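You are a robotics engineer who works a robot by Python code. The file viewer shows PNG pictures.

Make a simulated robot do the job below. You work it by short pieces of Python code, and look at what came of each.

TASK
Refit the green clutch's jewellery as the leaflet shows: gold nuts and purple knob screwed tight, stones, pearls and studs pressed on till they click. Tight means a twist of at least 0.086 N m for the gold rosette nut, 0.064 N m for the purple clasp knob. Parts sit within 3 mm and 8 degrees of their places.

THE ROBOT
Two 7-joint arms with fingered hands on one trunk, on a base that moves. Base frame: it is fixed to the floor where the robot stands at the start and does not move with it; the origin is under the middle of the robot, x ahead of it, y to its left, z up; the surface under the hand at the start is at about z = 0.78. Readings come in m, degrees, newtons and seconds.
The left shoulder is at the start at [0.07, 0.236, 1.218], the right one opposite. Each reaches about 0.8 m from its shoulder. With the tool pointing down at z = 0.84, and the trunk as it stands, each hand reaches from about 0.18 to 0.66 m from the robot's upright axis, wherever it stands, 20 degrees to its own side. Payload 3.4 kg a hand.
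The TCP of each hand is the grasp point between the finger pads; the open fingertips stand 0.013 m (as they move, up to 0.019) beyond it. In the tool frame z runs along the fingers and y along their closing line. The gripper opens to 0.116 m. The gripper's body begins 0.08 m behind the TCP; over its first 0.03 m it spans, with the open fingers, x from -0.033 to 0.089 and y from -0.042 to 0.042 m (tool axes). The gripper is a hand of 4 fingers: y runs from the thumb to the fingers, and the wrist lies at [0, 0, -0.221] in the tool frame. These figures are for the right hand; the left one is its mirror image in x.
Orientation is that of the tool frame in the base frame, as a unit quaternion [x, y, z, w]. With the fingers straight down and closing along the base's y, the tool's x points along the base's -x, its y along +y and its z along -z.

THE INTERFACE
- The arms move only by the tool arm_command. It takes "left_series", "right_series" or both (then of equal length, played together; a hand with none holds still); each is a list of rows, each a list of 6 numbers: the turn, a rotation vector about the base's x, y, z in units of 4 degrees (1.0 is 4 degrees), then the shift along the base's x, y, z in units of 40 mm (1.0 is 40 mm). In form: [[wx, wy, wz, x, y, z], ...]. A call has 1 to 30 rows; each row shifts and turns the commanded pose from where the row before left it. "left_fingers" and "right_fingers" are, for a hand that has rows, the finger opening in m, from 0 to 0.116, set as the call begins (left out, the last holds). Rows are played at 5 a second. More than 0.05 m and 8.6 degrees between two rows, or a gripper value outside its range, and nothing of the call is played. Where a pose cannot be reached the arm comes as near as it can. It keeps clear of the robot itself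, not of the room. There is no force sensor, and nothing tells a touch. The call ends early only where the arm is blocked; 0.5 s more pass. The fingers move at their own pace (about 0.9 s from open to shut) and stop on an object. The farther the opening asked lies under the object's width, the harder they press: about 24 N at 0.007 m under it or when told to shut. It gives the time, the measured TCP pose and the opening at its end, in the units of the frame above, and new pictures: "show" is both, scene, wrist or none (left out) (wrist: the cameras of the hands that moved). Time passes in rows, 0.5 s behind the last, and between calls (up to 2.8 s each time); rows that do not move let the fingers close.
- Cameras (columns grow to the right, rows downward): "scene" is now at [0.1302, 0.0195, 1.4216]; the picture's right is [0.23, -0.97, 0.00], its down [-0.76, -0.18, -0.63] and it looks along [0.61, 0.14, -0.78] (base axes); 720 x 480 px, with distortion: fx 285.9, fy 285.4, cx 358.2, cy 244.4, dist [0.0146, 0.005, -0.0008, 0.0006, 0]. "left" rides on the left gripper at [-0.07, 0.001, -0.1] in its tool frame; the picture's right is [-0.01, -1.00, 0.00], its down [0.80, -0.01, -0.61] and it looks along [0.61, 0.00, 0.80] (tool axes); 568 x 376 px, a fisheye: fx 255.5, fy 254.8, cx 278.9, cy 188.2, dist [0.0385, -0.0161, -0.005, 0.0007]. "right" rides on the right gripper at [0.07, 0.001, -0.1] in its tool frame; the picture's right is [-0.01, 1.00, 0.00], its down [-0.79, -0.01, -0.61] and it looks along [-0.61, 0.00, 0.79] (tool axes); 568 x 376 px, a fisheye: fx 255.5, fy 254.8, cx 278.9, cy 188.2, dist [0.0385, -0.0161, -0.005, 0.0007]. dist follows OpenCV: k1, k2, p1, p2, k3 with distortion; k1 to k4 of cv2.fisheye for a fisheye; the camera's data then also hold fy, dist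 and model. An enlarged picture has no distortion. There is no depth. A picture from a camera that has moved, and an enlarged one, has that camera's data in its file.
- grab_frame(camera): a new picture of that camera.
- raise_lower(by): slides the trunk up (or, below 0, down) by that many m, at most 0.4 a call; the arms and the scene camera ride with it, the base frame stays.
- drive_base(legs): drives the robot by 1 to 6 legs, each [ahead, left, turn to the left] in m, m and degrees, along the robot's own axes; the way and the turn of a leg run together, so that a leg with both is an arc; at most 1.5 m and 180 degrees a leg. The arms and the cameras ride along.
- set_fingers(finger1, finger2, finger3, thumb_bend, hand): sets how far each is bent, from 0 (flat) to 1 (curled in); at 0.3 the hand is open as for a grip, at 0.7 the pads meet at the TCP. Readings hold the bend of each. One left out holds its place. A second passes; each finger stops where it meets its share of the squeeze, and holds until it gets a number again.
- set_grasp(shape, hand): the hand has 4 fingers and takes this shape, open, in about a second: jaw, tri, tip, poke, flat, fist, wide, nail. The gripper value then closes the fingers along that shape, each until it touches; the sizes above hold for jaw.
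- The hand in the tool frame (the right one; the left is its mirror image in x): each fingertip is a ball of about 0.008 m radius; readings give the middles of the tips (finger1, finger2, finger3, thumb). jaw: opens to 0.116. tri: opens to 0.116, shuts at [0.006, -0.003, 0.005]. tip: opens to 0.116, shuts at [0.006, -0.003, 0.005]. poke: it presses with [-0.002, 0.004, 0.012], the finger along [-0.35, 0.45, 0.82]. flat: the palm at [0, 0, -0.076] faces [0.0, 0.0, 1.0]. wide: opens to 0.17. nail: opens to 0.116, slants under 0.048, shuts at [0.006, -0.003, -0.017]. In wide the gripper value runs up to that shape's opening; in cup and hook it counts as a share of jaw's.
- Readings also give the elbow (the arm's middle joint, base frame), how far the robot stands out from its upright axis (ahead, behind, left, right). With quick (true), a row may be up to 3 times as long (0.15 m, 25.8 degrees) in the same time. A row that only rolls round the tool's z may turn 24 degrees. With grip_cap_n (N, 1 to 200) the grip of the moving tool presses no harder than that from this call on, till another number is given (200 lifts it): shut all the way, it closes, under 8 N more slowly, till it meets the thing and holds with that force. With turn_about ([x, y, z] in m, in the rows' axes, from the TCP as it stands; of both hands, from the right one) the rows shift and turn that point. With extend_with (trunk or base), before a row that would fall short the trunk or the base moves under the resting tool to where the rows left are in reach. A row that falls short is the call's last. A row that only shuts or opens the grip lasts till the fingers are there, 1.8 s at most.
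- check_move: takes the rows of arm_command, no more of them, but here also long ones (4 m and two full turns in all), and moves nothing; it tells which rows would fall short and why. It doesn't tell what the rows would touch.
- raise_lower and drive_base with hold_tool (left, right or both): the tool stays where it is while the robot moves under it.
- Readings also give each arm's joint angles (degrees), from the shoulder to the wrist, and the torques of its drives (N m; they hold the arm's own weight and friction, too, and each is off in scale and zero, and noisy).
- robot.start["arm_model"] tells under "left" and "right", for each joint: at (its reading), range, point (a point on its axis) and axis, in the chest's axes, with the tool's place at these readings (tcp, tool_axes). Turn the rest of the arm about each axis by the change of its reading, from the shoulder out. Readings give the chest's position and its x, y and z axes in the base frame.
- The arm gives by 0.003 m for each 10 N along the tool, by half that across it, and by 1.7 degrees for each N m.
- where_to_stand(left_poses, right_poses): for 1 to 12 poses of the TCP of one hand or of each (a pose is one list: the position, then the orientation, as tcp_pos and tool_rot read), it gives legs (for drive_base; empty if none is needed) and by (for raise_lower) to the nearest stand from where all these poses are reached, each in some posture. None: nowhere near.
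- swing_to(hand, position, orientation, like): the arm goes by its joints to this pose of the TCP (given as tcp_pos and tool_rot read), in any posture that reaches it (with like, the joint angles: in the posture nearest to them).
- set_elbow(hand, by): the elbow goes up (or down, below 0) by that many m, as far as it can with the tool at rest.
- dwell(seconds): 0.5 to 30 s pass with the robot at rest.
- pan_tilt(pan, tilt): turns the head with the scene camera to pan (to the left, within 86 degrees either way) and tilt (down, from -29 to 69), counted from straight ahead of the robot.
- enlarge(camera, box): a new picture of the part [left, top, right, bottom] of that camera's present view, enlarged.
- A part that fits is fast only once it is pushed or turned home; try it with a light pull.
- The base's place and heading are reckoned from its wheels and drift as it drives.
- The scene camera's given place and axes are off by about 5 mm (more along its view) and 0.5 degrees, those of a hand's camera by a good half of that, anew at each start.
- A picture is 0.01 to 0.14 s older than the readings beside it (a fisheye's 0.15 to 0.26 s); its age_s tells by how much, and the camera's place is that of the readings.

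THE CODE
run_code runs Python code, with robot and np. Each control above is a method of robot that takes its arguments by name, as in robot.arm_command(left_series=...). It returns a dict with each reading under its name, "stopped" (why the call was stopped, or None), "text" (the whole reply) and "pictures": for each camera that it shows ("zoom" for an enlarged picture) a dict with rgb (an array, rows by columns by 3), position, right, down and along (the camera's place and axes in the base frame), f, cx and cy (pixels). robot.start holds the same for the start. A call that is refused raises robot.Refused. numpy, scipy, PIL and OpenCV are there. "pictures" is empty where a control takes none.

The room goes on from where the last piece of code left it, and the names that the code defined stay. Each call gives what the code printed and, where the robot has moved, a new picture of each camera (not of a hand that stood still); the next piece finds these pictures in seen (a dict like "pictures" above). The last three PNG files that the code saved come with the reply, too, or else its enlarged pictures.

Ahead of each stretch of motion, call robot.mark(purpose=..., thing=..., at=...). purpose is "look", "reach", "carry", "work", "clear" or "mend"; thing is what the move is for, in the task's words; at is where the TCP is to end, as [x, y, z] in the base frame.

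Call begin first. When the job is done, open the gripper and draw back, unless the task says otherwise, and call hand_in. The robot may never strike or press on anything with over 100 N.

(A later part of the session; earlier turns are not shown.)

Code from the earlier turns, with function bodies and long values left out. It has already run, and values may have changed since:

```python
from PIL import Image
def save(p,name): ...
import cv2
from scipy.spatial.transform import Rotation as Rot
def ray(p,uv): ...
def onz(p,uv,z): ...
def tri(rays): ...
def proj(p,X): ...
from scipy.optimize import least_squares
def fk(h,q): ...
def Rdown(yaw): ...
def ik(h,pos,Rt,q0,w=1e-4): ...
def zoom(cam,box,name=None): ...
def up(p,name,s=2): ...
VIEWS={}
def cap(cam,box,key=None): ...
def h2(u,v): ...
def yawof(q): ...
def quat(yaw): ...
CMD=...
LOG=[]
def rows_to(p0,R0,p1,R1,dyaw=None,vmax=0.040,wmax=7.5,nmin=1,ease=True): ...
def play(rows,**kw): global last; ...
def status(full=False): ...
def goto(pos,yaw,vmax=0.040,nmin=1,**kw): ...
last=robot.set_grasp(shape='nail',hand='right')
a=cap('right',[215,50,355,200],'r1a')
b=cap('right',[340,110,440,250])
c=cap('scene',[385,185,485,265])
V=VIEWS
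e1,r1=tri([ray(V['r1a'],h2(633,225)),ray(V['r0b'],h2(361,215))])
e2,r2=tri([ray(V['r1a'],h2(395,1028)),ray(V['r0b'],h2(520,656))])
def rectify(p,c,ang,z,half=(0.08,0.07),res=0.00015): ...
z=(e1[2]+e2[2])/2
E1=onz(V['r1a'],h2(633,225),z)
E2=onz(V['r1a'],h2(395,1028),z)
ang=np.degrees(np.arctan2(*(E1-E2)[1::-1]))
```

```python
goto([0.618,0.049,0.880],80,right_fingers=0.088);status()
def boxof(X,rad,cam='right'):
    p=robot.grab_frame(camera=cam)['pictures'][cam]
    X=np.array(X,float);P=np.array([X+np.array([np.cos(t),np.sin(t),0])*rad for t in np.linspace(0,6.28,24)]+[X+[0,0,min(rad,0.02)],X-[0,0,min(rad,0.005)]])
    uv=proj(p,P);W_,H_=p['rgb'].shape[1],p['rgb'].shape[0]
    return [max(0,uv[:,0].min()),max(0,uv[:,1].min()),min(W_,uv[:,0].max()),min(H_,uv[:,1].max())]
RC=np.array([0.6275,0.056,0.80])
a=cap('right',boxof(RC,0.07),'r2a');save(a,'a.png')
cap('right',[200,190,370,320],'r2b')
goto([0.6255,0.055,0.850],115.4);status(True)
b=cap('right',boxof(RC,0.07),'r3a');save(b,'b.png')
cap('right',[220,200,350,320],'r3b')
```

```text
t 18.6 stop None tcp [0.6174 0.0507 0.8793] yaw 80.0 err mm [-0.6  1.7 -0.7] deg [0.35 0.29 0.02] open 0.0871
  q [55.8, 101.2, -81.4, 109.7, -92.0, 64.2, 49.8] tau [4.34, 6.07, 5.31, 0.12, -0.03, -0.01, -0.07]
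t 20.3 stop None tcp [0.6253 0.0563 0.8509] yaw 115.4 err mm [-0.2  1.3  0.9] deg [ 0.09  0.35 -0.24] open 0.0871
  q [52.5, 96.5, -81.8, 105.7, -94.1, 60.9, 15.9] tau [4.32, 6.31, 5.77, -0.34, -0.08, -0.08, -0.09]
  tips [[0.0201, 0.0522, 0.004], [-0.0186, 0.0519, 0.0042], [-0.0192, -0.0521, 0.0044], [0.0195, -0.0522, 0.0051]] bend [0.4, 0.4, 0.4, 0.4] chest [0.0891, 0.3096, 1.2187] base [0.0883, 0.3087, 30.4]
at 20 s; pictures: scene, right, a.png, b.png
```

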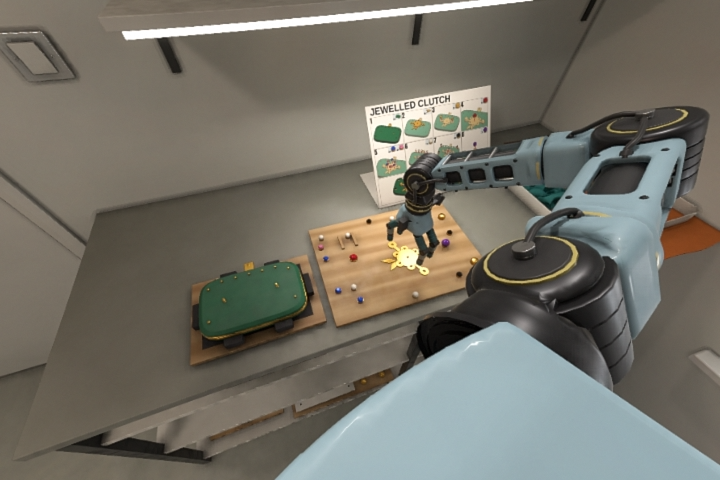

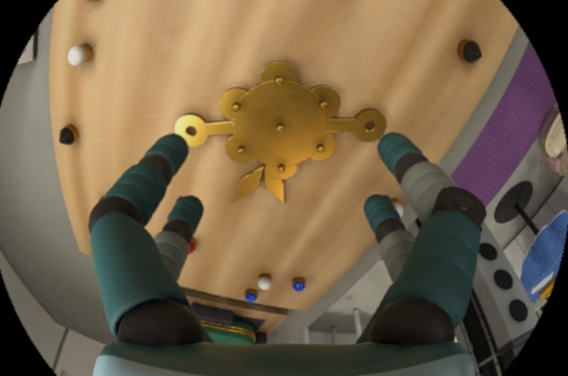

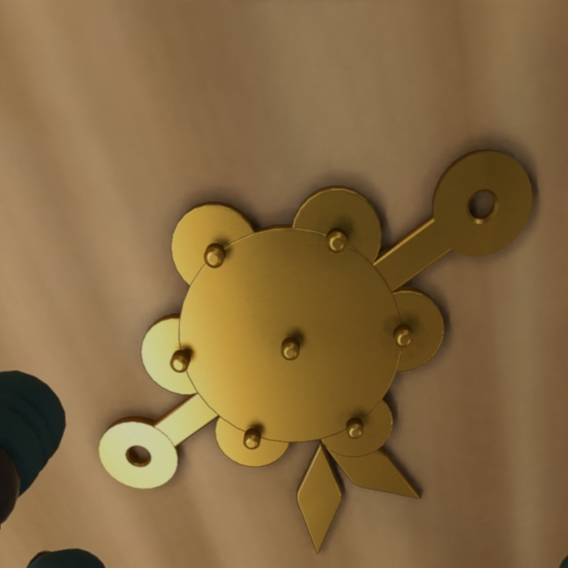

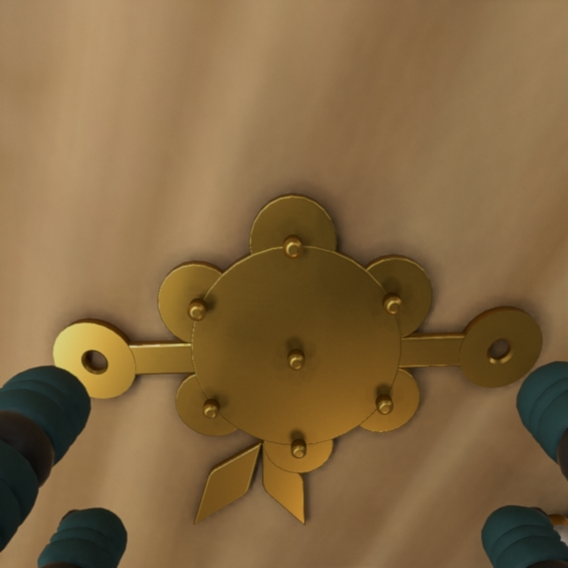

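```python
from scipy.ndimage import map_coordinates, gaussian_filter
CAL={'right':np.zeros(6),'scene':np.zeros(6),'left':np.zeros(6)}
def cam(p,cal=None,dv=None):
    if cal is None: cal=CAL[p['cam']]
    M=np.stack([p['right'],p['down'],p['along']],1);U,_,Vt=np.linalg.svd(M);M=U@Vt
    o=np.array(p['position'])+M@cal[3:]*1e-3;M=M@Rot.from_rotvec(cal[:3],degrees=True).as_matrix()
    if dv is None: dv=p.get('dv')
    if dv is not None:
        D=Rot.from_rotvec(dv[:3],degrees=True).as_matrix();t=p['tcp'] if p['cam']=='right' else o
        o=t+D@(o-t)+dv[3:]*1e-3;M=D@M
    q=dict(p);q.update(position=o,right=M[:,0],down=M[:,1],along=M[:,2]);return q
def Rz(a): return Rot.from_euler('z',a,degrees=True).as_matrix()
def edge_find(p,uv,nn,w,sig=0.8,mode=None):
    if '_sm' not in p: p['_sm']=gaussian_filter(p['rgb'].astype(float),(sig,sig,0))
    im=p['_sm'];s=np.arange(-w-1,w+1.01,0.25)
    pts=uv[:,None,:]+nn[:,None,:]*s[None,:,None]
    prof=np.stack([map_coordinates(im[...,k],[pts[...,1],pts[...,0]],order=1,mode='nearest') for k in range(3)],-1)
    if mode=='log': prof=np.log(prof+12)*80
    g=np.linalg.norm(prof[:,4:]-prof[:,:-4],axis=-1);s2=s[2:-2]
    gw=g*np.exp(-0.5*(s2/(w*0.9))**2)
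    i=np.clip(gw.argmax(1),1,len(s2)-2);ar=np.arange(len(i))
    y0,y1,y2=g[ar,i-1],g[ar,i],g[ar,i+1];den=y0-2*y1+y2
    d=np.where(den<-1e-6,0.5*(y0-y2)/np.where(den<-1e-6,den,-1),0).clip(-1,1)
    off=s2[i]+d*0.25
    H_,W_=im.shape[:2];ins=(uv[:,0]>2)&(uv[:,0]<W_-3)&(uv[:,1]>2)&(uv[:,1]<H_-3)
    return uv+nn*off[:,None],y1*ins*(np.abs(off)<w)
def ros_pts(g):
    # top-face outline in the rosette frame (m): points and outward normals; g=[a,re,rh,rpc,rp] mm
    a,re,rh,rpc,rp=np.array(g)*1e-3;P=[];N=[]
    for s in (1,-1):
        for t in np.radians(np.arange(-140,141,10)):
            n=np.array([s*np.cos(t),np.sin(t),0]);P.append(np.array([s*a,0,0])+re*n);N.append(n)
        for t in np.radians(np.arange(0,360,30)):
            n=np.array([np.cos(t),np.sin(t),0]);P.append(np.array([s*a,0,0])+rh*n);N.append(-n)
    for k in (30,90,150,210,330):
        c=rpc*np.array([np.cos(np.radians(k)),np.sin(np.radians(k)),0])
        for t in np.radians(k+np.arange(-70,71,10)):
            n=np.array([np.cos(t),np.sin(t),0]);P.append(c+rp*n);N.append(n)
    return np.array(P),np.array(N)
# first: point-based fit
obs={'r0b':[h2(361,215),h2(520,656),h2(790,482),h2(757,324)],'r1a':[h2(633,225),h2(395,1028),h2(833,1015),h2(953,792)],
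     'r2a':[(482.5,205),(138,455),(317.5,553),(421,498)],'r3a':[(499.5,350),(94.5,362),(195,523),(305,524)]}
def fpt(x):
    cal=x[:6];Rr=Rz(x[9]);P=np.array([[x[10],0,0],[-x[10],0,0],[x[11],x[12],0],[x[13],x[14],0]])*1e-3@Rr.T+x[6:9]*1e-3
    res=[]
    for i,k in enumerate(obs):
        dv=x[15+6*i:21+6*i];res+=list((proj(cam(V[k],cal,dv),P)-np.array(obs[k])).ravel()/0.6)+list(dv/np.array([.08,.08,.08,.3,.3,.3]))
    return np.r_[res,cal/np.array([.3,.3,.3,3,3,3])]
x0=np.r_[np.zeros(6),627,56,800,-154.6,59,-38,-64,2,-65,np.zeros(24)]
s=least_squares(fpt,x0);print(s.x[:15],s.cost);print(s.x[15:].reshape(4,6));print(np.sqrt(np.diag(np.linalg.inv(s.jac.T@s.jac)))[:15]);xp=s.x
```

```text
[  -0.0849   -0.2289    0.4258   -3.8245   -3.5246   -2.0069  630.2582   52.5577  794.6555 -154.6301   61.0869  -39.8224  -66.0551    1.8136  -67.5748] 51.35444629815717
[[-0.0152 -0.0609  0.043   0.1177 -0.1237  0.12  ]
 [-0.1424  0.044   0.2088 -0.2992 -0.4838 -0.6061]
 [ 0.0681  0.0511 -0.0876 -0.2812  1.0788  0.0849]
 [-0.0011  0.0423 -0.1934  0.4627 -0.4713  0.4013]]
[0.149  0.1638 0.2162 0.7796 1.9488 2.4212 0.4696 0.4322 3.1537 0.2492 0.3056 0.2612 0.3553 0.1515 0.351 ]
at 20 s; pictures: none, as the robot has not moved
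```

```python
for k in obs:
    p=V[k];Rt=Rot.from_quat(p['rot']).as_matrix();M=np.stack([p['right'],p['down'],p['along']],1)
    print(k,Rt.T@(p['position']-p['tcp'])*1000,Rot.from_matrix(Rt.T@M).as_rotvec(degrees=True))
keys=list(obs)
def overlay(p,uv,name=None,s=2,col=(255,0,0),im=None,uv2=None):
    if im is None: im=cv2.resize(p['rgb'],None,fx=s,fy=s,interpolation=cv2.INTER_CUBIC)
    for u,v in uv: cv2.circle(im,(int(round(((u+.5)*s-.5)*16)),int(round(((v+.5)*s-.5)*16))),14,col,-1,cv2.LINE_AA,4)
    if name: Image.fromarray(im).save(name)
    return im
def edge_obs(pc,P,N,w,mode=None):
    uv=proj(pc,P);T=np.cross([0,0,1.],N) if N.shape==P.shape else None
    t=proj(pc,P+T*1e-4)-uv;t/=np.linalg.norm(t,axis=1)[:,None];nn=np.stack([t[:,1],-t[:,0]],1)
    e,g=edge_find(pc,uv,nn,w,mode=mode);return e,nn,g
x=np.r_[xp[:10],xp[10],12.3,3.7,31.5,11.5,xp[15:]]
SIG=np.array([.15,.15,.15,.5,.5,.5])
for it,w in enumerate((5,3,2,2)):
    P,N=ros_pts(x[10:15]);Pw=P@Rz(x[9]).T+x[6:9]*1e-3;Nw=N@Rz(x[9]).T;EO=[]
    for i,k in enumerate(keys):
        pc=cam(V[k],x[:6],x[15+6*i:21+6*i]);e,nn,g=edge_obs(pc,Pw,Nw,w,'log')
        d=Pw-pc['position'];d/=np.linalg.norm(d,axis=1)[:,None]
        EO.append((e,nn,(g>5)*np.where((d*Nw).sum(1)>0.0,1,0.4)))
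    def f(x):
        P,N=ros_pts(x[10:15]);Pw=P@Rz(x[9]).T+x[6:9]*1e-3;res=[]
        for i,k in enumerate(keys):
            dv=x[15+6*i:21+6*i];e,nn,wt=EO[i];rr=((proj(cam(V[k],x[:6],dv),Pw)-e)*nn).sum(1)*wt/0.5
            res+=[np.sign(rr)*np.sqrt(np.log1p(rr**2)),dv/SIG]
        return np.r_[np.concatenate(res),x[:6]/np.array([.3,.3,.3,3,3,3])]
    s=least_squares(f,x);x=s.x;print(x[:15],s.cost)
print(x[15:].reshape(4,6));print(np.sqrt(np.diag(np.linalg.inv(s.jac.T@s.jac)))[:15]);xe=x
P,N=ros_pts(x[10:15]);Pw=P@Rz(x[9]).T+x[6:9]*1e-3
for i,n in ((1,'a.png'),(3,'b.png')): pc=cam(V[keys[i]],x[:6],x[15+6*i:21+6*i]);_=overlay(pc,proj(pc,Pw),n)
```

```text
r0b [ 69.68     1.829  -98.8788] [-29.2159 -29.6523  87.068 ]
r1a [ 68.5337   1.4458 -99.6989] [-29.1668 -29.3718  87.0705]
r2a [  70.5212   -0.707  -101.8703] [-29.1796 -29.4987  87.0464]
r3a [  68.628     0.5456 -100.0734] [-29.038  -29.3111  86.9021]
[   0.2793   -0.2157    0.2696   -2.4155   -1.0451   -0.53    628.9597   53.2627  796.6773 -154.4994   60.1916   12.1595    3.5391   31.0947   11.3644] 148.10584862914632
[   0.2869   -0.1916    0.2828   -2.4881   -0.9565   -0.4756  628.9264   53.3004  796.7967 -154.506    60.1613   12.1507    3.5814   31.0727   11.3492] 138.48956629635924
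[   0.2743   -0.1905    0.275    -2.5142   -1.0113   -0.5101  628.9516   53.2887  796.79   -154.4956   60.1848   12.1447    3.6225   31.0663   11.359 ] 115.22009642919781
[   0.2619   -0.1847    0.2729   -2.5659   -1.0509   -0.5384  628.9833   53.2741  796.8232 -154.49     60.2016   12.1376    3.6587   31.0682   11.3567] 113.35671703003064
[[-0.1068 -0.176   0.31    0.3595 -0.0994  0.2678]
 [-0.1768  0.1173  0.3952 -0.5273 -0.7052 -0.5684]
 [ 0.0423  0.0808 -0.3154 -0.4477  1.106  -0.1805]
 [-0.0942  0.0566 -0.4616  0.6174 -0.3012  0.4816]]
[0.0999 0.1699 0.2133 0.7198 1.9195 2.4152 0.5721 0.5819 3.1234 0.2596 0.2437 0.0514 0.0338 0.1408 0.0643]
at 20 s; pictures: a.png, b.png
```

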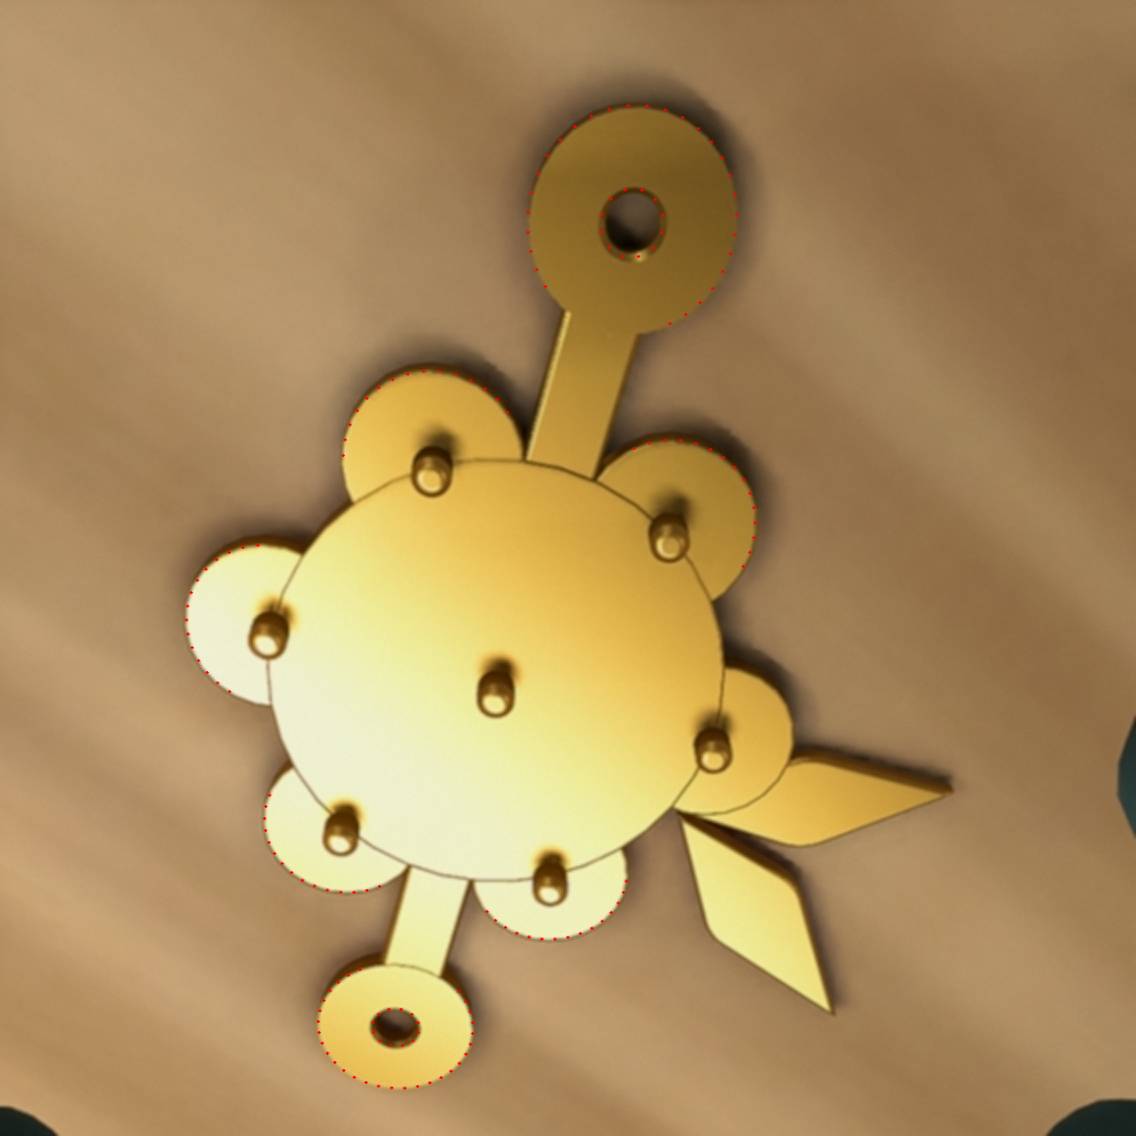

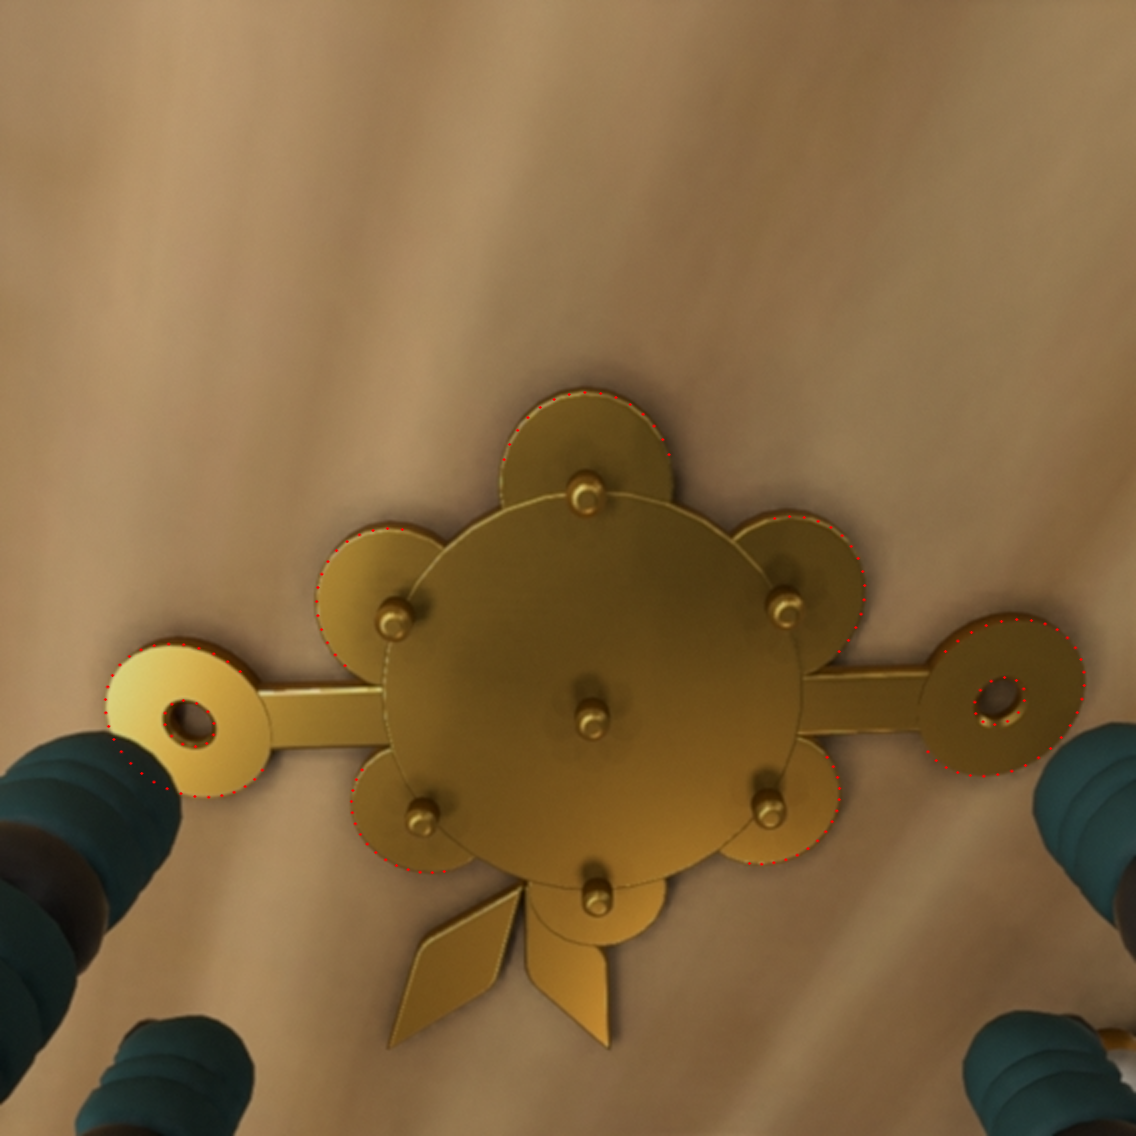

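```python
b2=cap('right',boxof(RC,0.07),'r3c')
print({k:v for k,v in b2.items() if k not in('rgb','_sm')});print({k:v for k,v in V['r3a'].items() if k not in('rgb','_sm')})
def fit_view(p,x,ws=(5,3,2)):
    P,N=ros_pts(x[10:15]);Pw=P@Rz(x[9]).T+x[6:9]*1e-3;Nw=N@Rz(x[9]).T;dv=np.zeros(6)
    for w in ws:
        pc=cam(p,x[:6],dv);e,nn,g=edge_obs(pc,Pw,Nw,w,'log');d=Pw-pc['position'];wt=(g>5)*np.where((d*Nw).sum(1)>0.0,1,0.4)
        def f(dv):
            rr=((proj(cam(p,x[:6],dv),Pw)-e)*nn).sum(1)*wt/0.5
            return np.r_[np.sign(rr)*np.sqrt(np.log1p(rr**2)),dv/SIG]
        dv=least_squares(f,dv).x
    return dv
print(fit_view(V['r3a'],xe),fit_view(b2,xe))
r=robot.grab_frame(camera='right');print(r['text'][:600],r.keys())
```

```text
{'position': array([ 0.6546, -0.0062,  0.9507]), 'right': array([-0.9081, -0.4188,  0.0042]), 'down': array([-0.3302,  0.7218,  0.6082]), 'along': array([-0.2577,  0.5509, -0.7938]), 'f': 548.4, 'cx': 292.8, 'cy': 491.2, 'age_s': 0.188, 'cam': 'right', 'tcp': array([0.6253, 0.0563, 0.8509]), 'rot': array([ 0.844, -0.536, -0.003,  0.001])}
{'position': array([ 0.6546, -0.0062,  0.9507]), 'right': array([-0.9081, -0.4188,  0.0042]), 'down': array([-0.3302,  0.7218,  0.6082]), 'along': array([-0.2577,  0.5509, -0.7938]), 'f': 548.4, 'cx': 292.8, 'cy': 491.2, 'age_s': 0.188, 'cam': 'right', 'tcp': array([0.6253, 0.0563, 0.8509]), 'rot': array([ 0.844, -0.536, -0.003,  0.001])}
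[-0.0873  0.0526 -0.459   0.6131 -0.3118  0.4829] [-0.0808  0.0632 -0.4449  0.6264 -0.3261  0.4853]
taken dict_keys(['stopped', 'text', 'taken', 'pictures'])
at 20 s; pictures: 044_zoom.png
```

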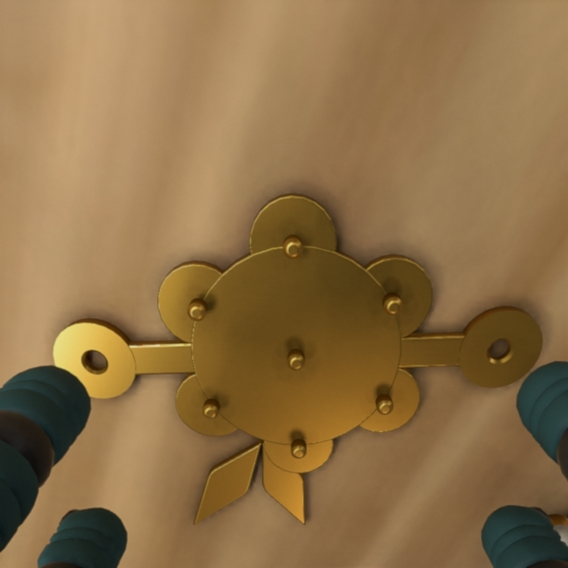

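```python
CAL['right']=xe[:6].copy();G=xe[10:15].copy()
MOUNT_R=Rot.from_rotvec([-29.15,-29.46,87.02],degrees=True).as_matrix();MOUNT_T=np.array([0.0698,0.001,-0.1])
def toolcam(p):
    q=dict(p);q.update(position=MOUNT_T,right=MOUNT_R[:,0],down=MOUNT_R[:,1],along=MOUNT_R[:,2]);q.pop('dv',None);return cam(q,CAL['right'])
def sphere_pts(pc,c,r,n=36):
    d=np.array(c)-pc['position'];L_=np.linalg.norm(d);d/=L_;u=np.cross(d,pc['down']);u/=np.linalg.norm(u);v=np.cross(d,u)
    t=np.linspace(0,2*np.pi,n,endpoint=False);rr=r*np.sqrt(1-(r/L_)**2)
    return np.array(c)-d*r*r/L_+rr*(np.cos(t)[:,None]*u+np.sin(t)[:,None]*v)
F3=cap('right',[150,110,410,250],'f3');pc=toolcam(F3)
uv=np.concatenate([proj(pc,sphere_pts(pc,[sx*0.019,sy*0.052,0.0045],0.008)) for sx in(1,-1) for sy in (1,-1)])
_=overlay(pc,uv,'a.png')
def ros_tool(p,x0,ws=(6,3,2),mask=None,tiltsig=3.0):
    # rosette pose in the tool frame: x=[rotvec deg (about tool axes), t mm]; base orientation: X along tool +y, Y along tool +x
    pc=toolcam(p);P,N=ros_pts(G);B=np.array([[0,1,0],[1,0,0],[0,0,-1.]])
    if mask is not None:P,N=P[mask(P)],N[mask(P)]
    x=np.array(x0,float)
    def tr(x):
        M=Rot.from_rotvec(x[:3],degrees=True).as_matrix()@B;return P@M.T+x[3:]*1e-3,N@M.T
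    for w in ws:
        Pw,Nw=tr(x);e,nn,g=edge_obs(pc,Pw,Nw,w,'log');wt=(g>5)*np.where(((Pw-pc['position'])*Nw).sum(1)>0,1,0.4)
        def f(x):
            rr=((proj(pc,tr(x)[0])-e)*nn).sum(1)*wt/0.5
            return np.r_[np.sign(rr)*np.sqrt(np.log1p(rr**2)),x[:2]/tiltsig]
        s=least_squares(f,x);x=s.x
    return x,pc,proj(pc,tr(x)[0])
pcw=cam(V['r3a'],xe[:6],xe[33:39]);pct=toolcam(V['r3a'])
Mw=np.stack([pcw[k] for k in('right','down','along')],1);Mt=np.stack([pct[k] for k in('right','down','along')],1)
c0=Mt@Mw.T@(xe[6:9]*1e-3-pcw['position'])+pct['position'];print(c0)
xr,_,uv=ros_tool(V['r3c'],np.r_[0,0,0,c0*1000]);print(xr)
```

```text
[ 0.0047 -0.0016  0.0544]
[ 0.2599 -0.09   -0.745   4.6723 -1.6699 54.4791]
at 20 s; pictures: a.png
```

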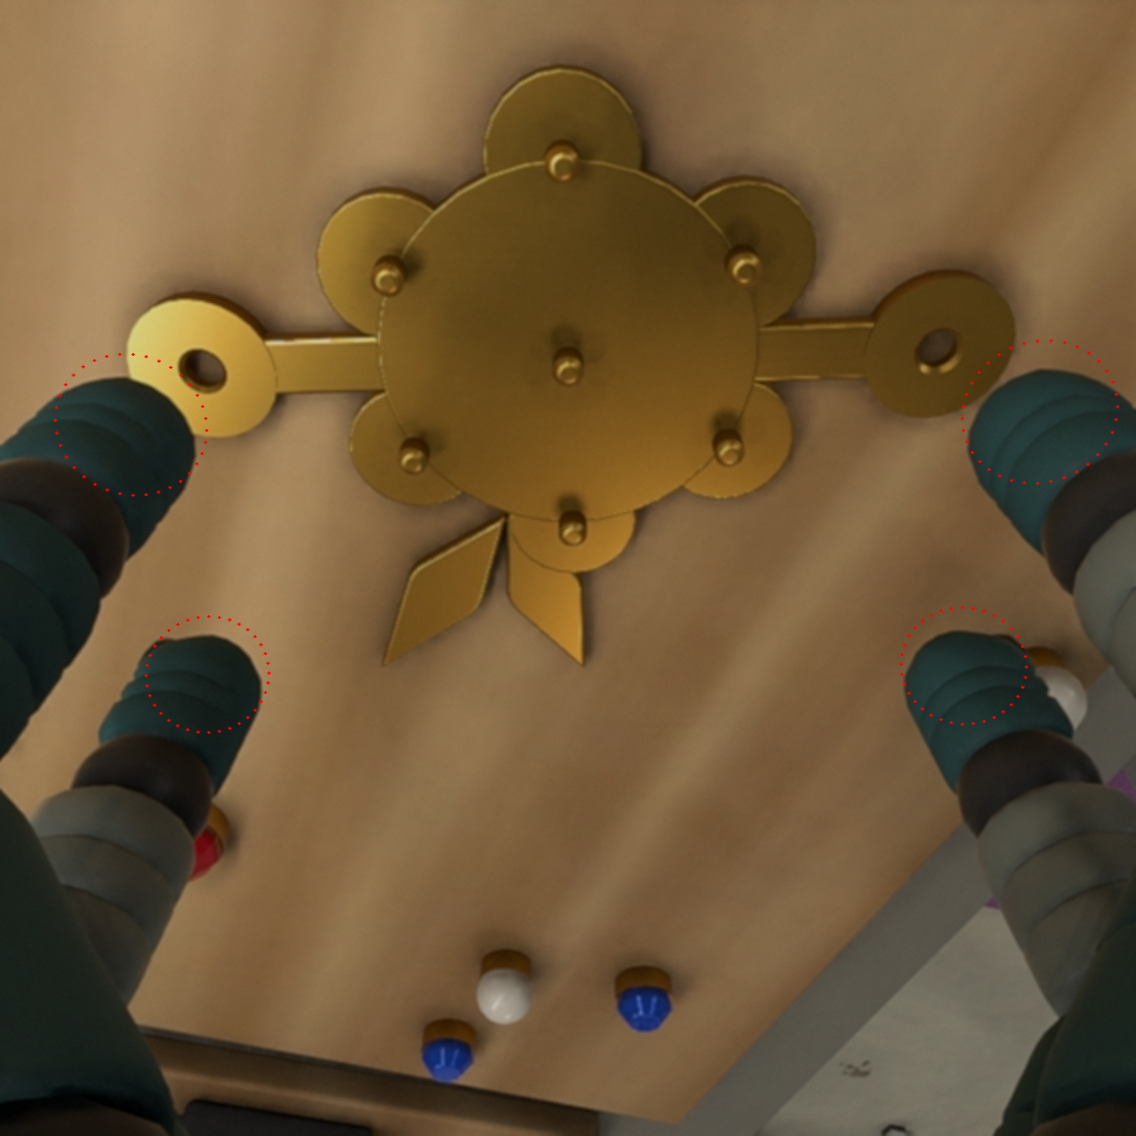

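```python
CAL0=CAL['right'].copy();zc=MOUNT_R.T@np.array([0,0,1.]);yc=MOUNT_R.T@np.array([0,1.,0])
def tipfit(p,w_,free_r=True,x=np.array([4.,0,7.8,0])):
    def model(x):
        CAL['right']=CAL0+np.r_[0,0,0,zc*x[0]+yc*x[1]];pc=toolcam(p);U=[];Nn=[]
        for sx in (1,-1):
            for sy in (1,-1):
                c=[sx*0.019,sy*(w_+x[3]*1e-3),0.0047];uv=proj(pc,sphere_pts(pc,c,x[2]*1e-3,72));uc=proj(pc,c)[0];n=uv-uc;n/=np.linalg.norm(n,axis=1)[:,None]
                U.append(uv);Nn.append(n)
        return np.array(U),np.array(Nn),pc
    U,Nn,pc=model(x);sy=np.array([1,-1,1,-1])[:,None]
    ang=np.degrees(np.arctan2(-Nn[...,1],-sy*Nn[...,0]));m=(ang>-15)&(ang<95)
    for w in (6,3,2):
        U,Nn,pc=model(x);e,g=edge_find(p,U[m],Nn[m],w);nn=Nn[m]
        s=least_squares(lambda x:np.r_[((model(x)[0][m]-e)*nn).sum(1)/0.7,x[3]/0.15,(x[2]-8)/(1 if free_r else 0.01)],x,loss='soft_l1');x=s.x
    return x,model(x)[0].reshape(-1,2),s.cost
for fr in (False,True):
    xt,uv,cst=tipfit(F3,0.0521,fr);print(xt,cst)
_=overlay(F3,uv,'a.png');CAL['right']=CAL0.copy()
```

```text
[ 5.2364  0.3994  7.998  -0.5673] 71.13035308513487
[ 4.0499  0.3123  6.9821 -1.2012] 74.12687356654696
at 20 s; pictures: a.png
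```

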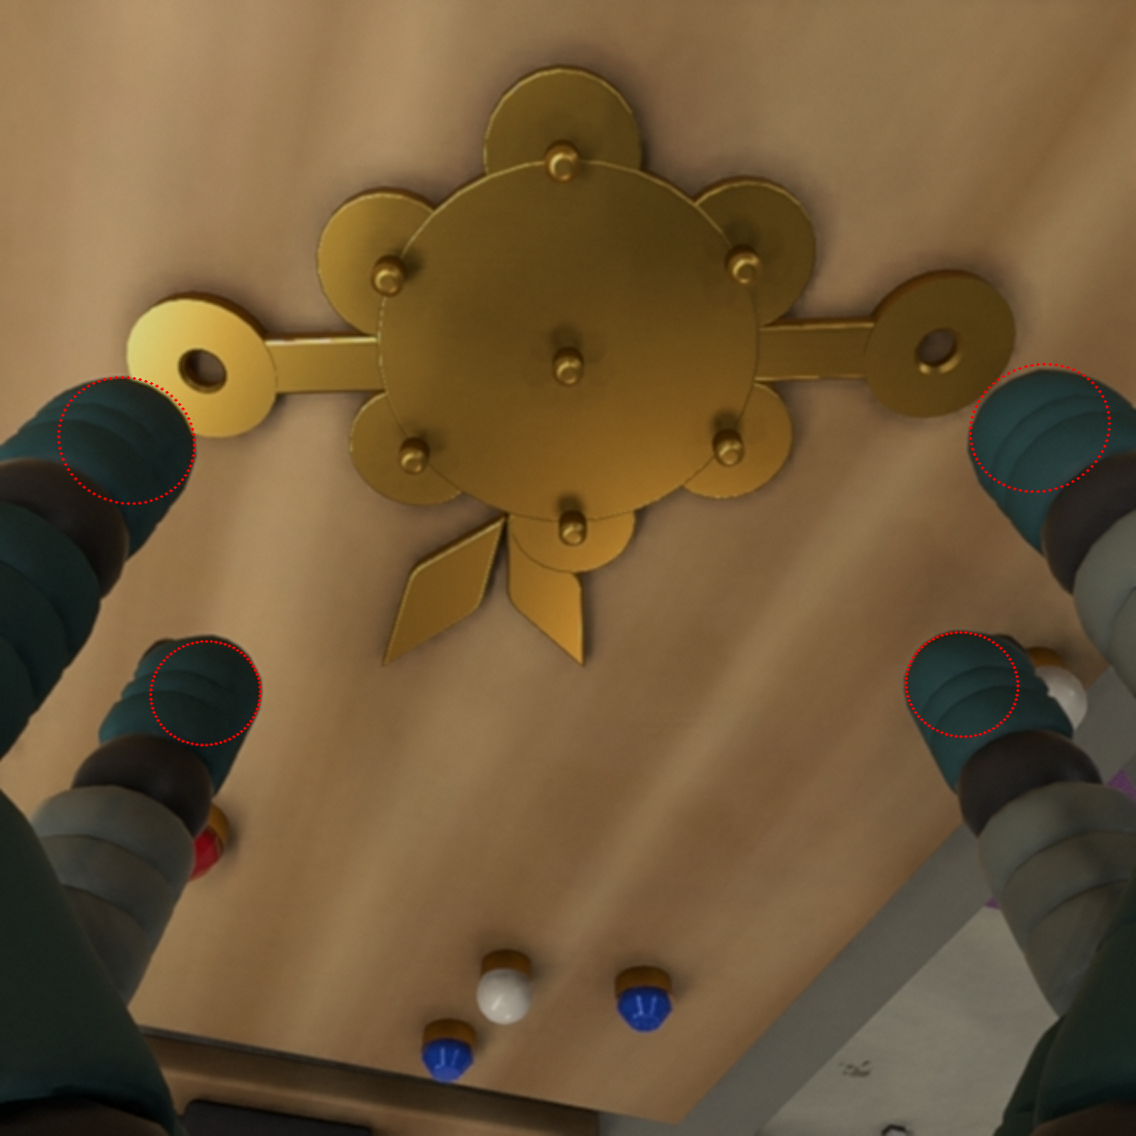

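```python
CAL['right']=CAL0+np.r_[0,0,0,zc*3.5+yc*0.3]
xr,_,uv=ros_tool(V['r3c'],xr+np.r_[0,0,0,0,0.3,3.5]);print(xr)
tgt=CMD['pos']+CMD['R']@np.array([xr[3],xr[4],42])*1e-3
goto(tgt,116.1,vmax=0.015,right_fingers=0.081);status(True)
p=cap('right',[170,80,390,260],'r4')
notfinger=lambda P:(np.abs(P[:,0])<0.042)
xr,pc,uv=ros_tool(p,np.r_[0,0,0,0,0,xr[5]-42],ws=(10,5,2),mask=notfinger);print(xr);_=overlay(pc,uv,'a.png')
```

```text
[ 0.254  -0.1236 -0.7533  4.6766 -1.3723 57.9822]
t 21.6 stop None tcp [0.6294 0.0537 0.8106] yaw 116.1 err mm [0.7 2.3 2.6] deg [ 0.18  0.29 -0.37] open 0.0835
  q [49.2, 91.7, -84.2, 99.9, -95.3, 55.4, 14.6] tau [4.95, 6.18, 6.07, 0.04, 0.0, -0.03, -0.01]
  tips [[0.0189, 0.0479, 0.0045], [-0.0191, 0.0488, 0.005], [-0.0181, -0.0474, 0.0045], [0.0192, -0.0493, 0.0054]] bend [0.42, 0.42, 0.42, 0.41] chest [0.089, 0.3096, 1.2187] base [0.0883, 0.3087, 30.4]
[ 0.2214  0.5931  0.7653 -0.3608  1.3033 15.6476]
at 22 s; pictures: scene, right, a.png
```

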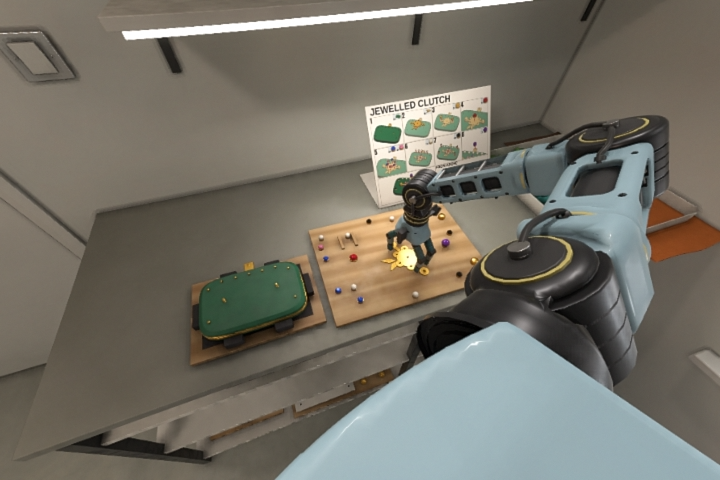

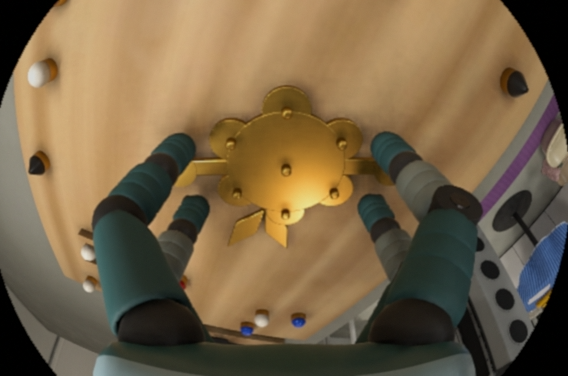

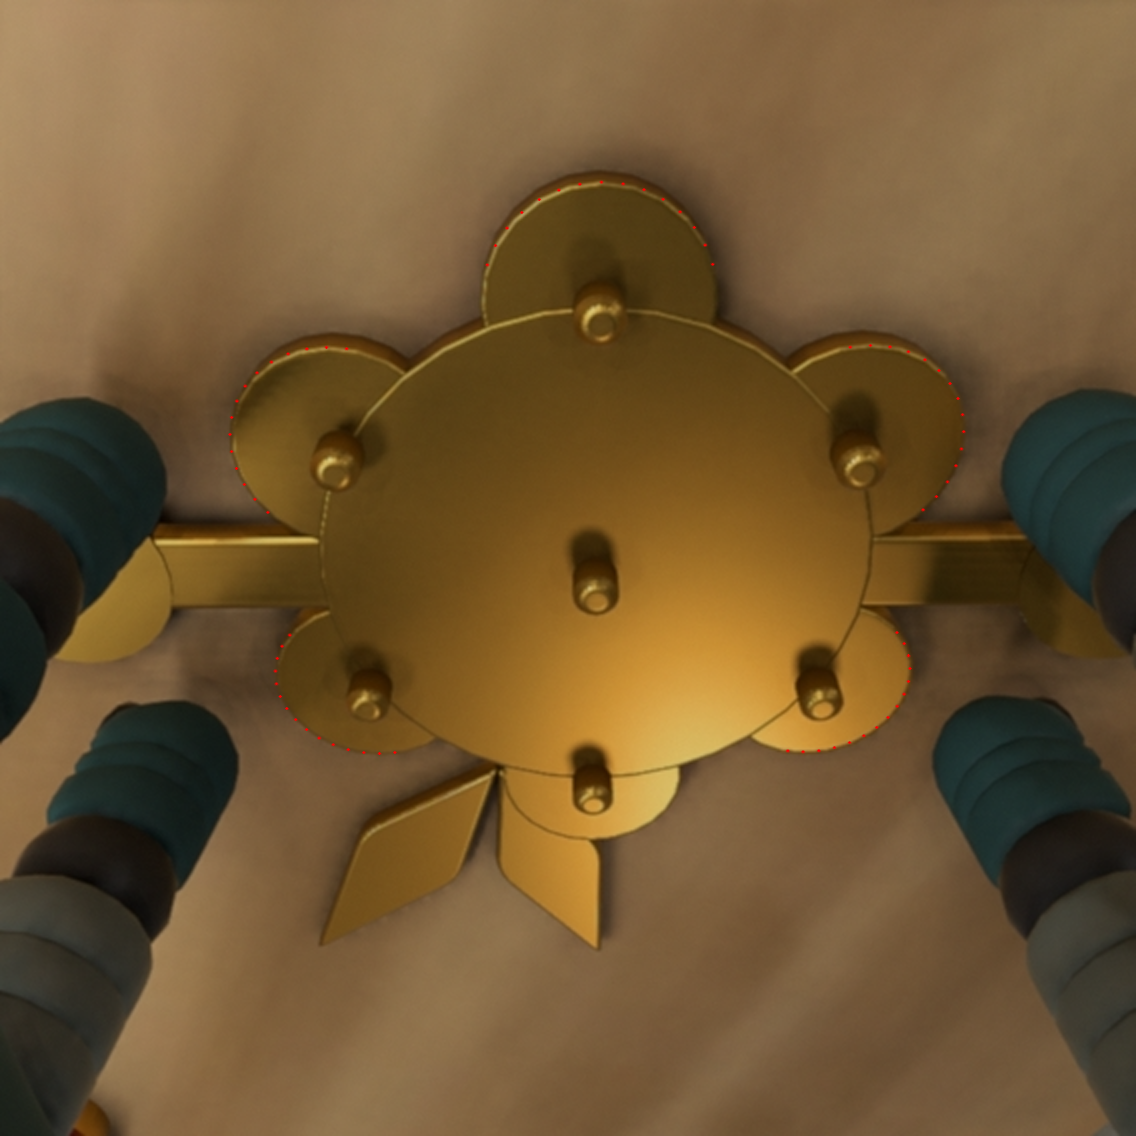

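```python
def rel(d_tool,dyaw=0,n=2,**kw):
    return goto(CMD['pos']+CMD['R']@np.array(d_tool)*1e-3,CMD['yaw']+dyaw,vmax=0.02,nmin=n,**kw)
rel([-0.3,1.2,7.0],-0.5,n=3);status(True)
p=cap('right',[170,80,390,260],'r5')
xr,pc,uv=ros_tool(p,np.r_[0,0,0,0,0,9.5],ws=(10,5,2),mask=notfinger);print(xr);_=overlay(pc,uv,'a.png',s=1)
c=cap('scene',[365,215,475,290]);save(c,'b.png')
```

```text
t 22.8 stop None tcp [0.6283 0.0528 0.8036] yaw 115.6 err mm [0.8 1.7 2.6] deg [0.22 0.13 0.13] open 0.076
  q [48.6, 91.2, -84.7, 99.3, -95.7, 54.3, 14.8] tau [4.87, 7.15, 4.45, 0.21, 0.13, 0.06, -0.11]
  tips [[0.0189, 0.0437, 0.0056], [-0.0198, 0.0431, 0.0051], [-0.0186, -0.0441, 0.0048], [0.0203, -0.0466, 0.0045]] bend [0.45, 0.46, 0.45, 0.43] chest [0.0887, 0.3099, 1.2187] base [0.0883, 0.3087, 30.4]
[ 0.2757  0.2709  0.9572 -0.469   0.0431  8.8004]
at 23 s; pictures: scene, right, a.png, b.png
```

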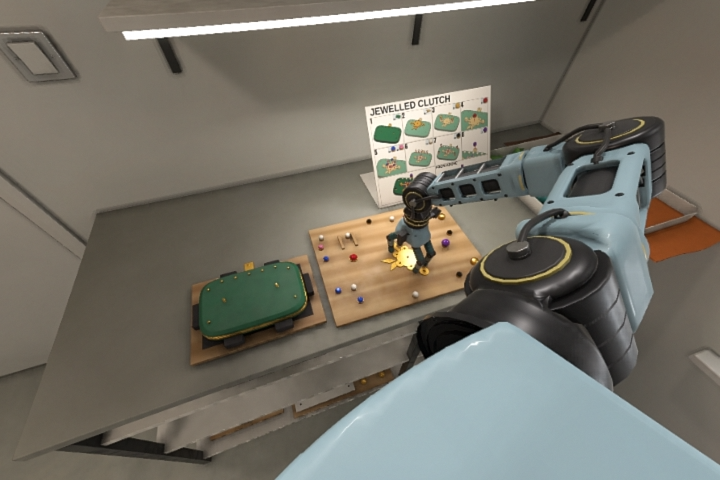

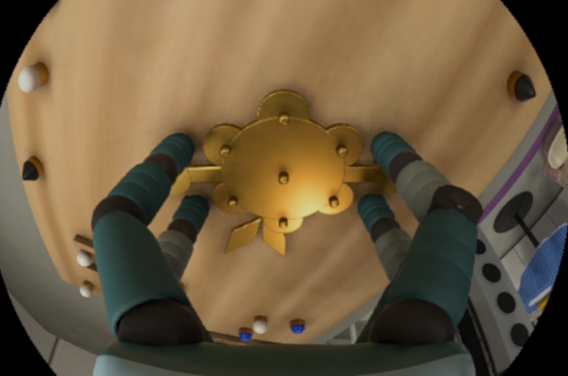

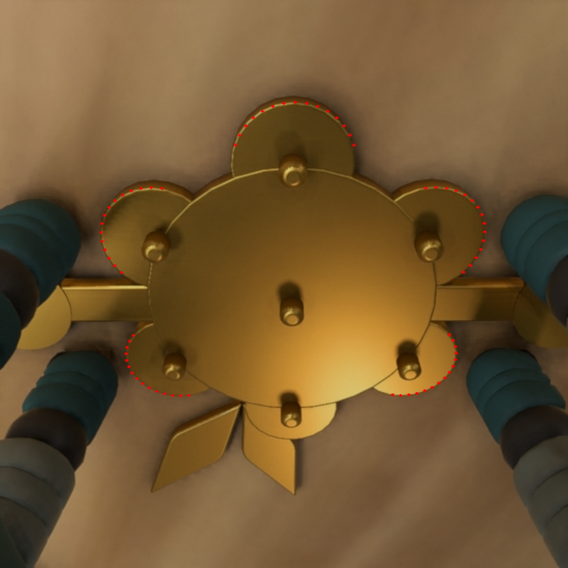

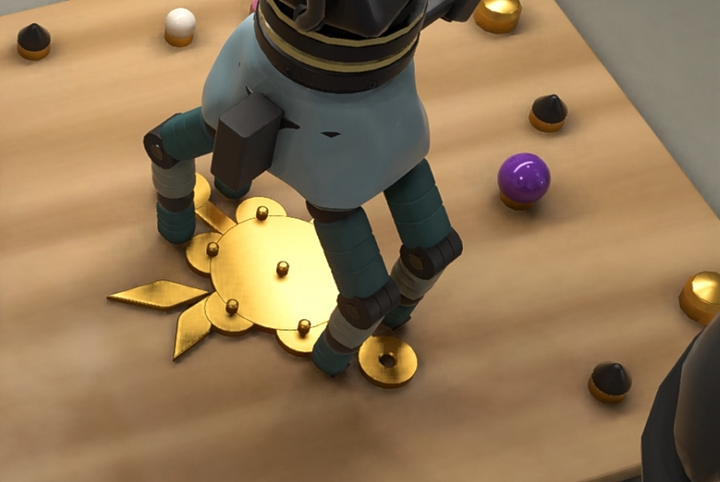

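```python
rel([-0.3,0,1.5],0,n=2);status(True)
p=cap('right',[170,80,390,260],'r6')
xr,pc,uv=ros_tool(p,xr,ws=(6,3,2),mask=notfinger);print(xr);_=overlay(pc,uv,'a.png',s=1)
```

```text
t 23.9 stop None tcp [0.6276 0.0528 0.802 ] yaw 115.6 err mm [0.2 1.4 2.5] deg [0.22 0.13 0.13] open 0.0795
  q [48.5, 90.9, -84.7, 99.1, -95.7, 54.2, 14.9] tau [3.55, 6.76, 3.51, 0.8, -0.03, 0.02, -0.06]
  tips [[0.0191, 0.0485, 0.0053], [-0.0192, 0.0474, 0.005], [-0.0191, -0.0489, 0.0042], [0.0191, -0.048, 0.0034]] bend [0.41, 0.43, 0.42, 0.43] chest [0.0881, 0.308, 1.2177] base [0.0883, 0.3087, 30.4]
[ 0.4304  0.4541  0.9595 -0.1967  0.4177  8.2409]
at 24 s; pictures: scene, right, a.png
```

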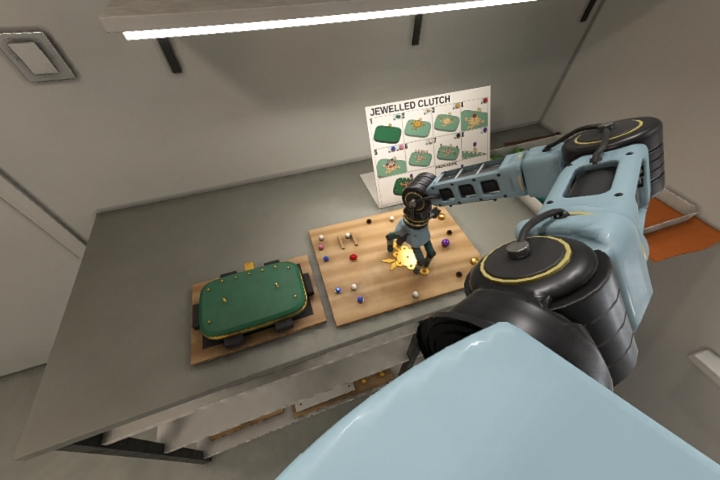

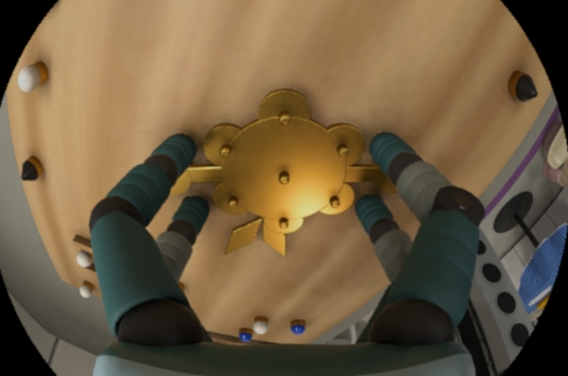

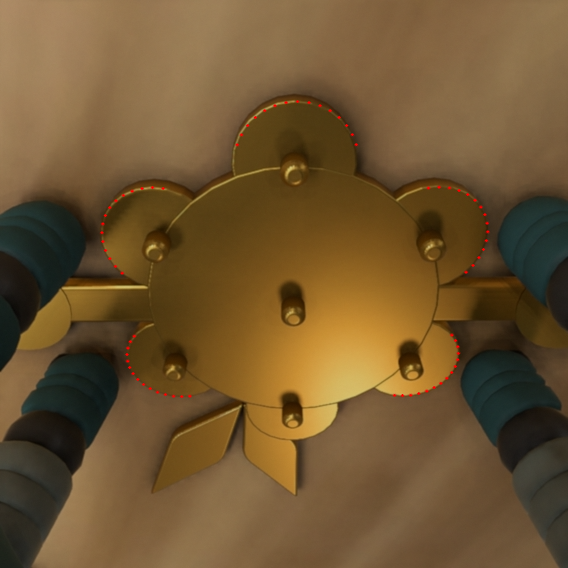

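```python
play([[0]*6],right_fingers=0.0,grip_cap_n=8);status(True)
p=cap('right',[170,80,390,260],'r7')
xr,pc,uv=ros_tool(p,xr,ws=(6,3,2),mask=notfinger);print(xr);_=overlay(pc,uv,'a.png',s=1)
c=cap('scene',[365,215,475,290]);save(c,'b.png')
```

```text
t 24.7 stop None tcp [0.6282 0.0532 0.7994] yaw 115.6 err mm [ 0.8  1.8 -0.1] deg [-0.17  0.38  0.07] open 0.06
  q [48.4, 90.6, -84.8, 98.8, -95.7, 54.3, 14.8] tau [4.89, 7.41, 5.29, 0.57, 0.05, -0.18, -0.04]
  tips [[0.0198, 0.0421, 0.001], [-0.0186, 0.0378, -0.0061], [-0.0188, -0.0364, -0.0068], [0.0196, -0.036, -0.0072]] bend [0.47, 0.5, 0.51, 0.48] chest [0.0887, 0.3097, 1.218] base [0.0883, 0.3087, 30.4]
[-0.245  -3.5309  0.0696 -1.0512 -0.155   7.621 ]
at 26 s; pictures: scene, right, a.png, b.png
```

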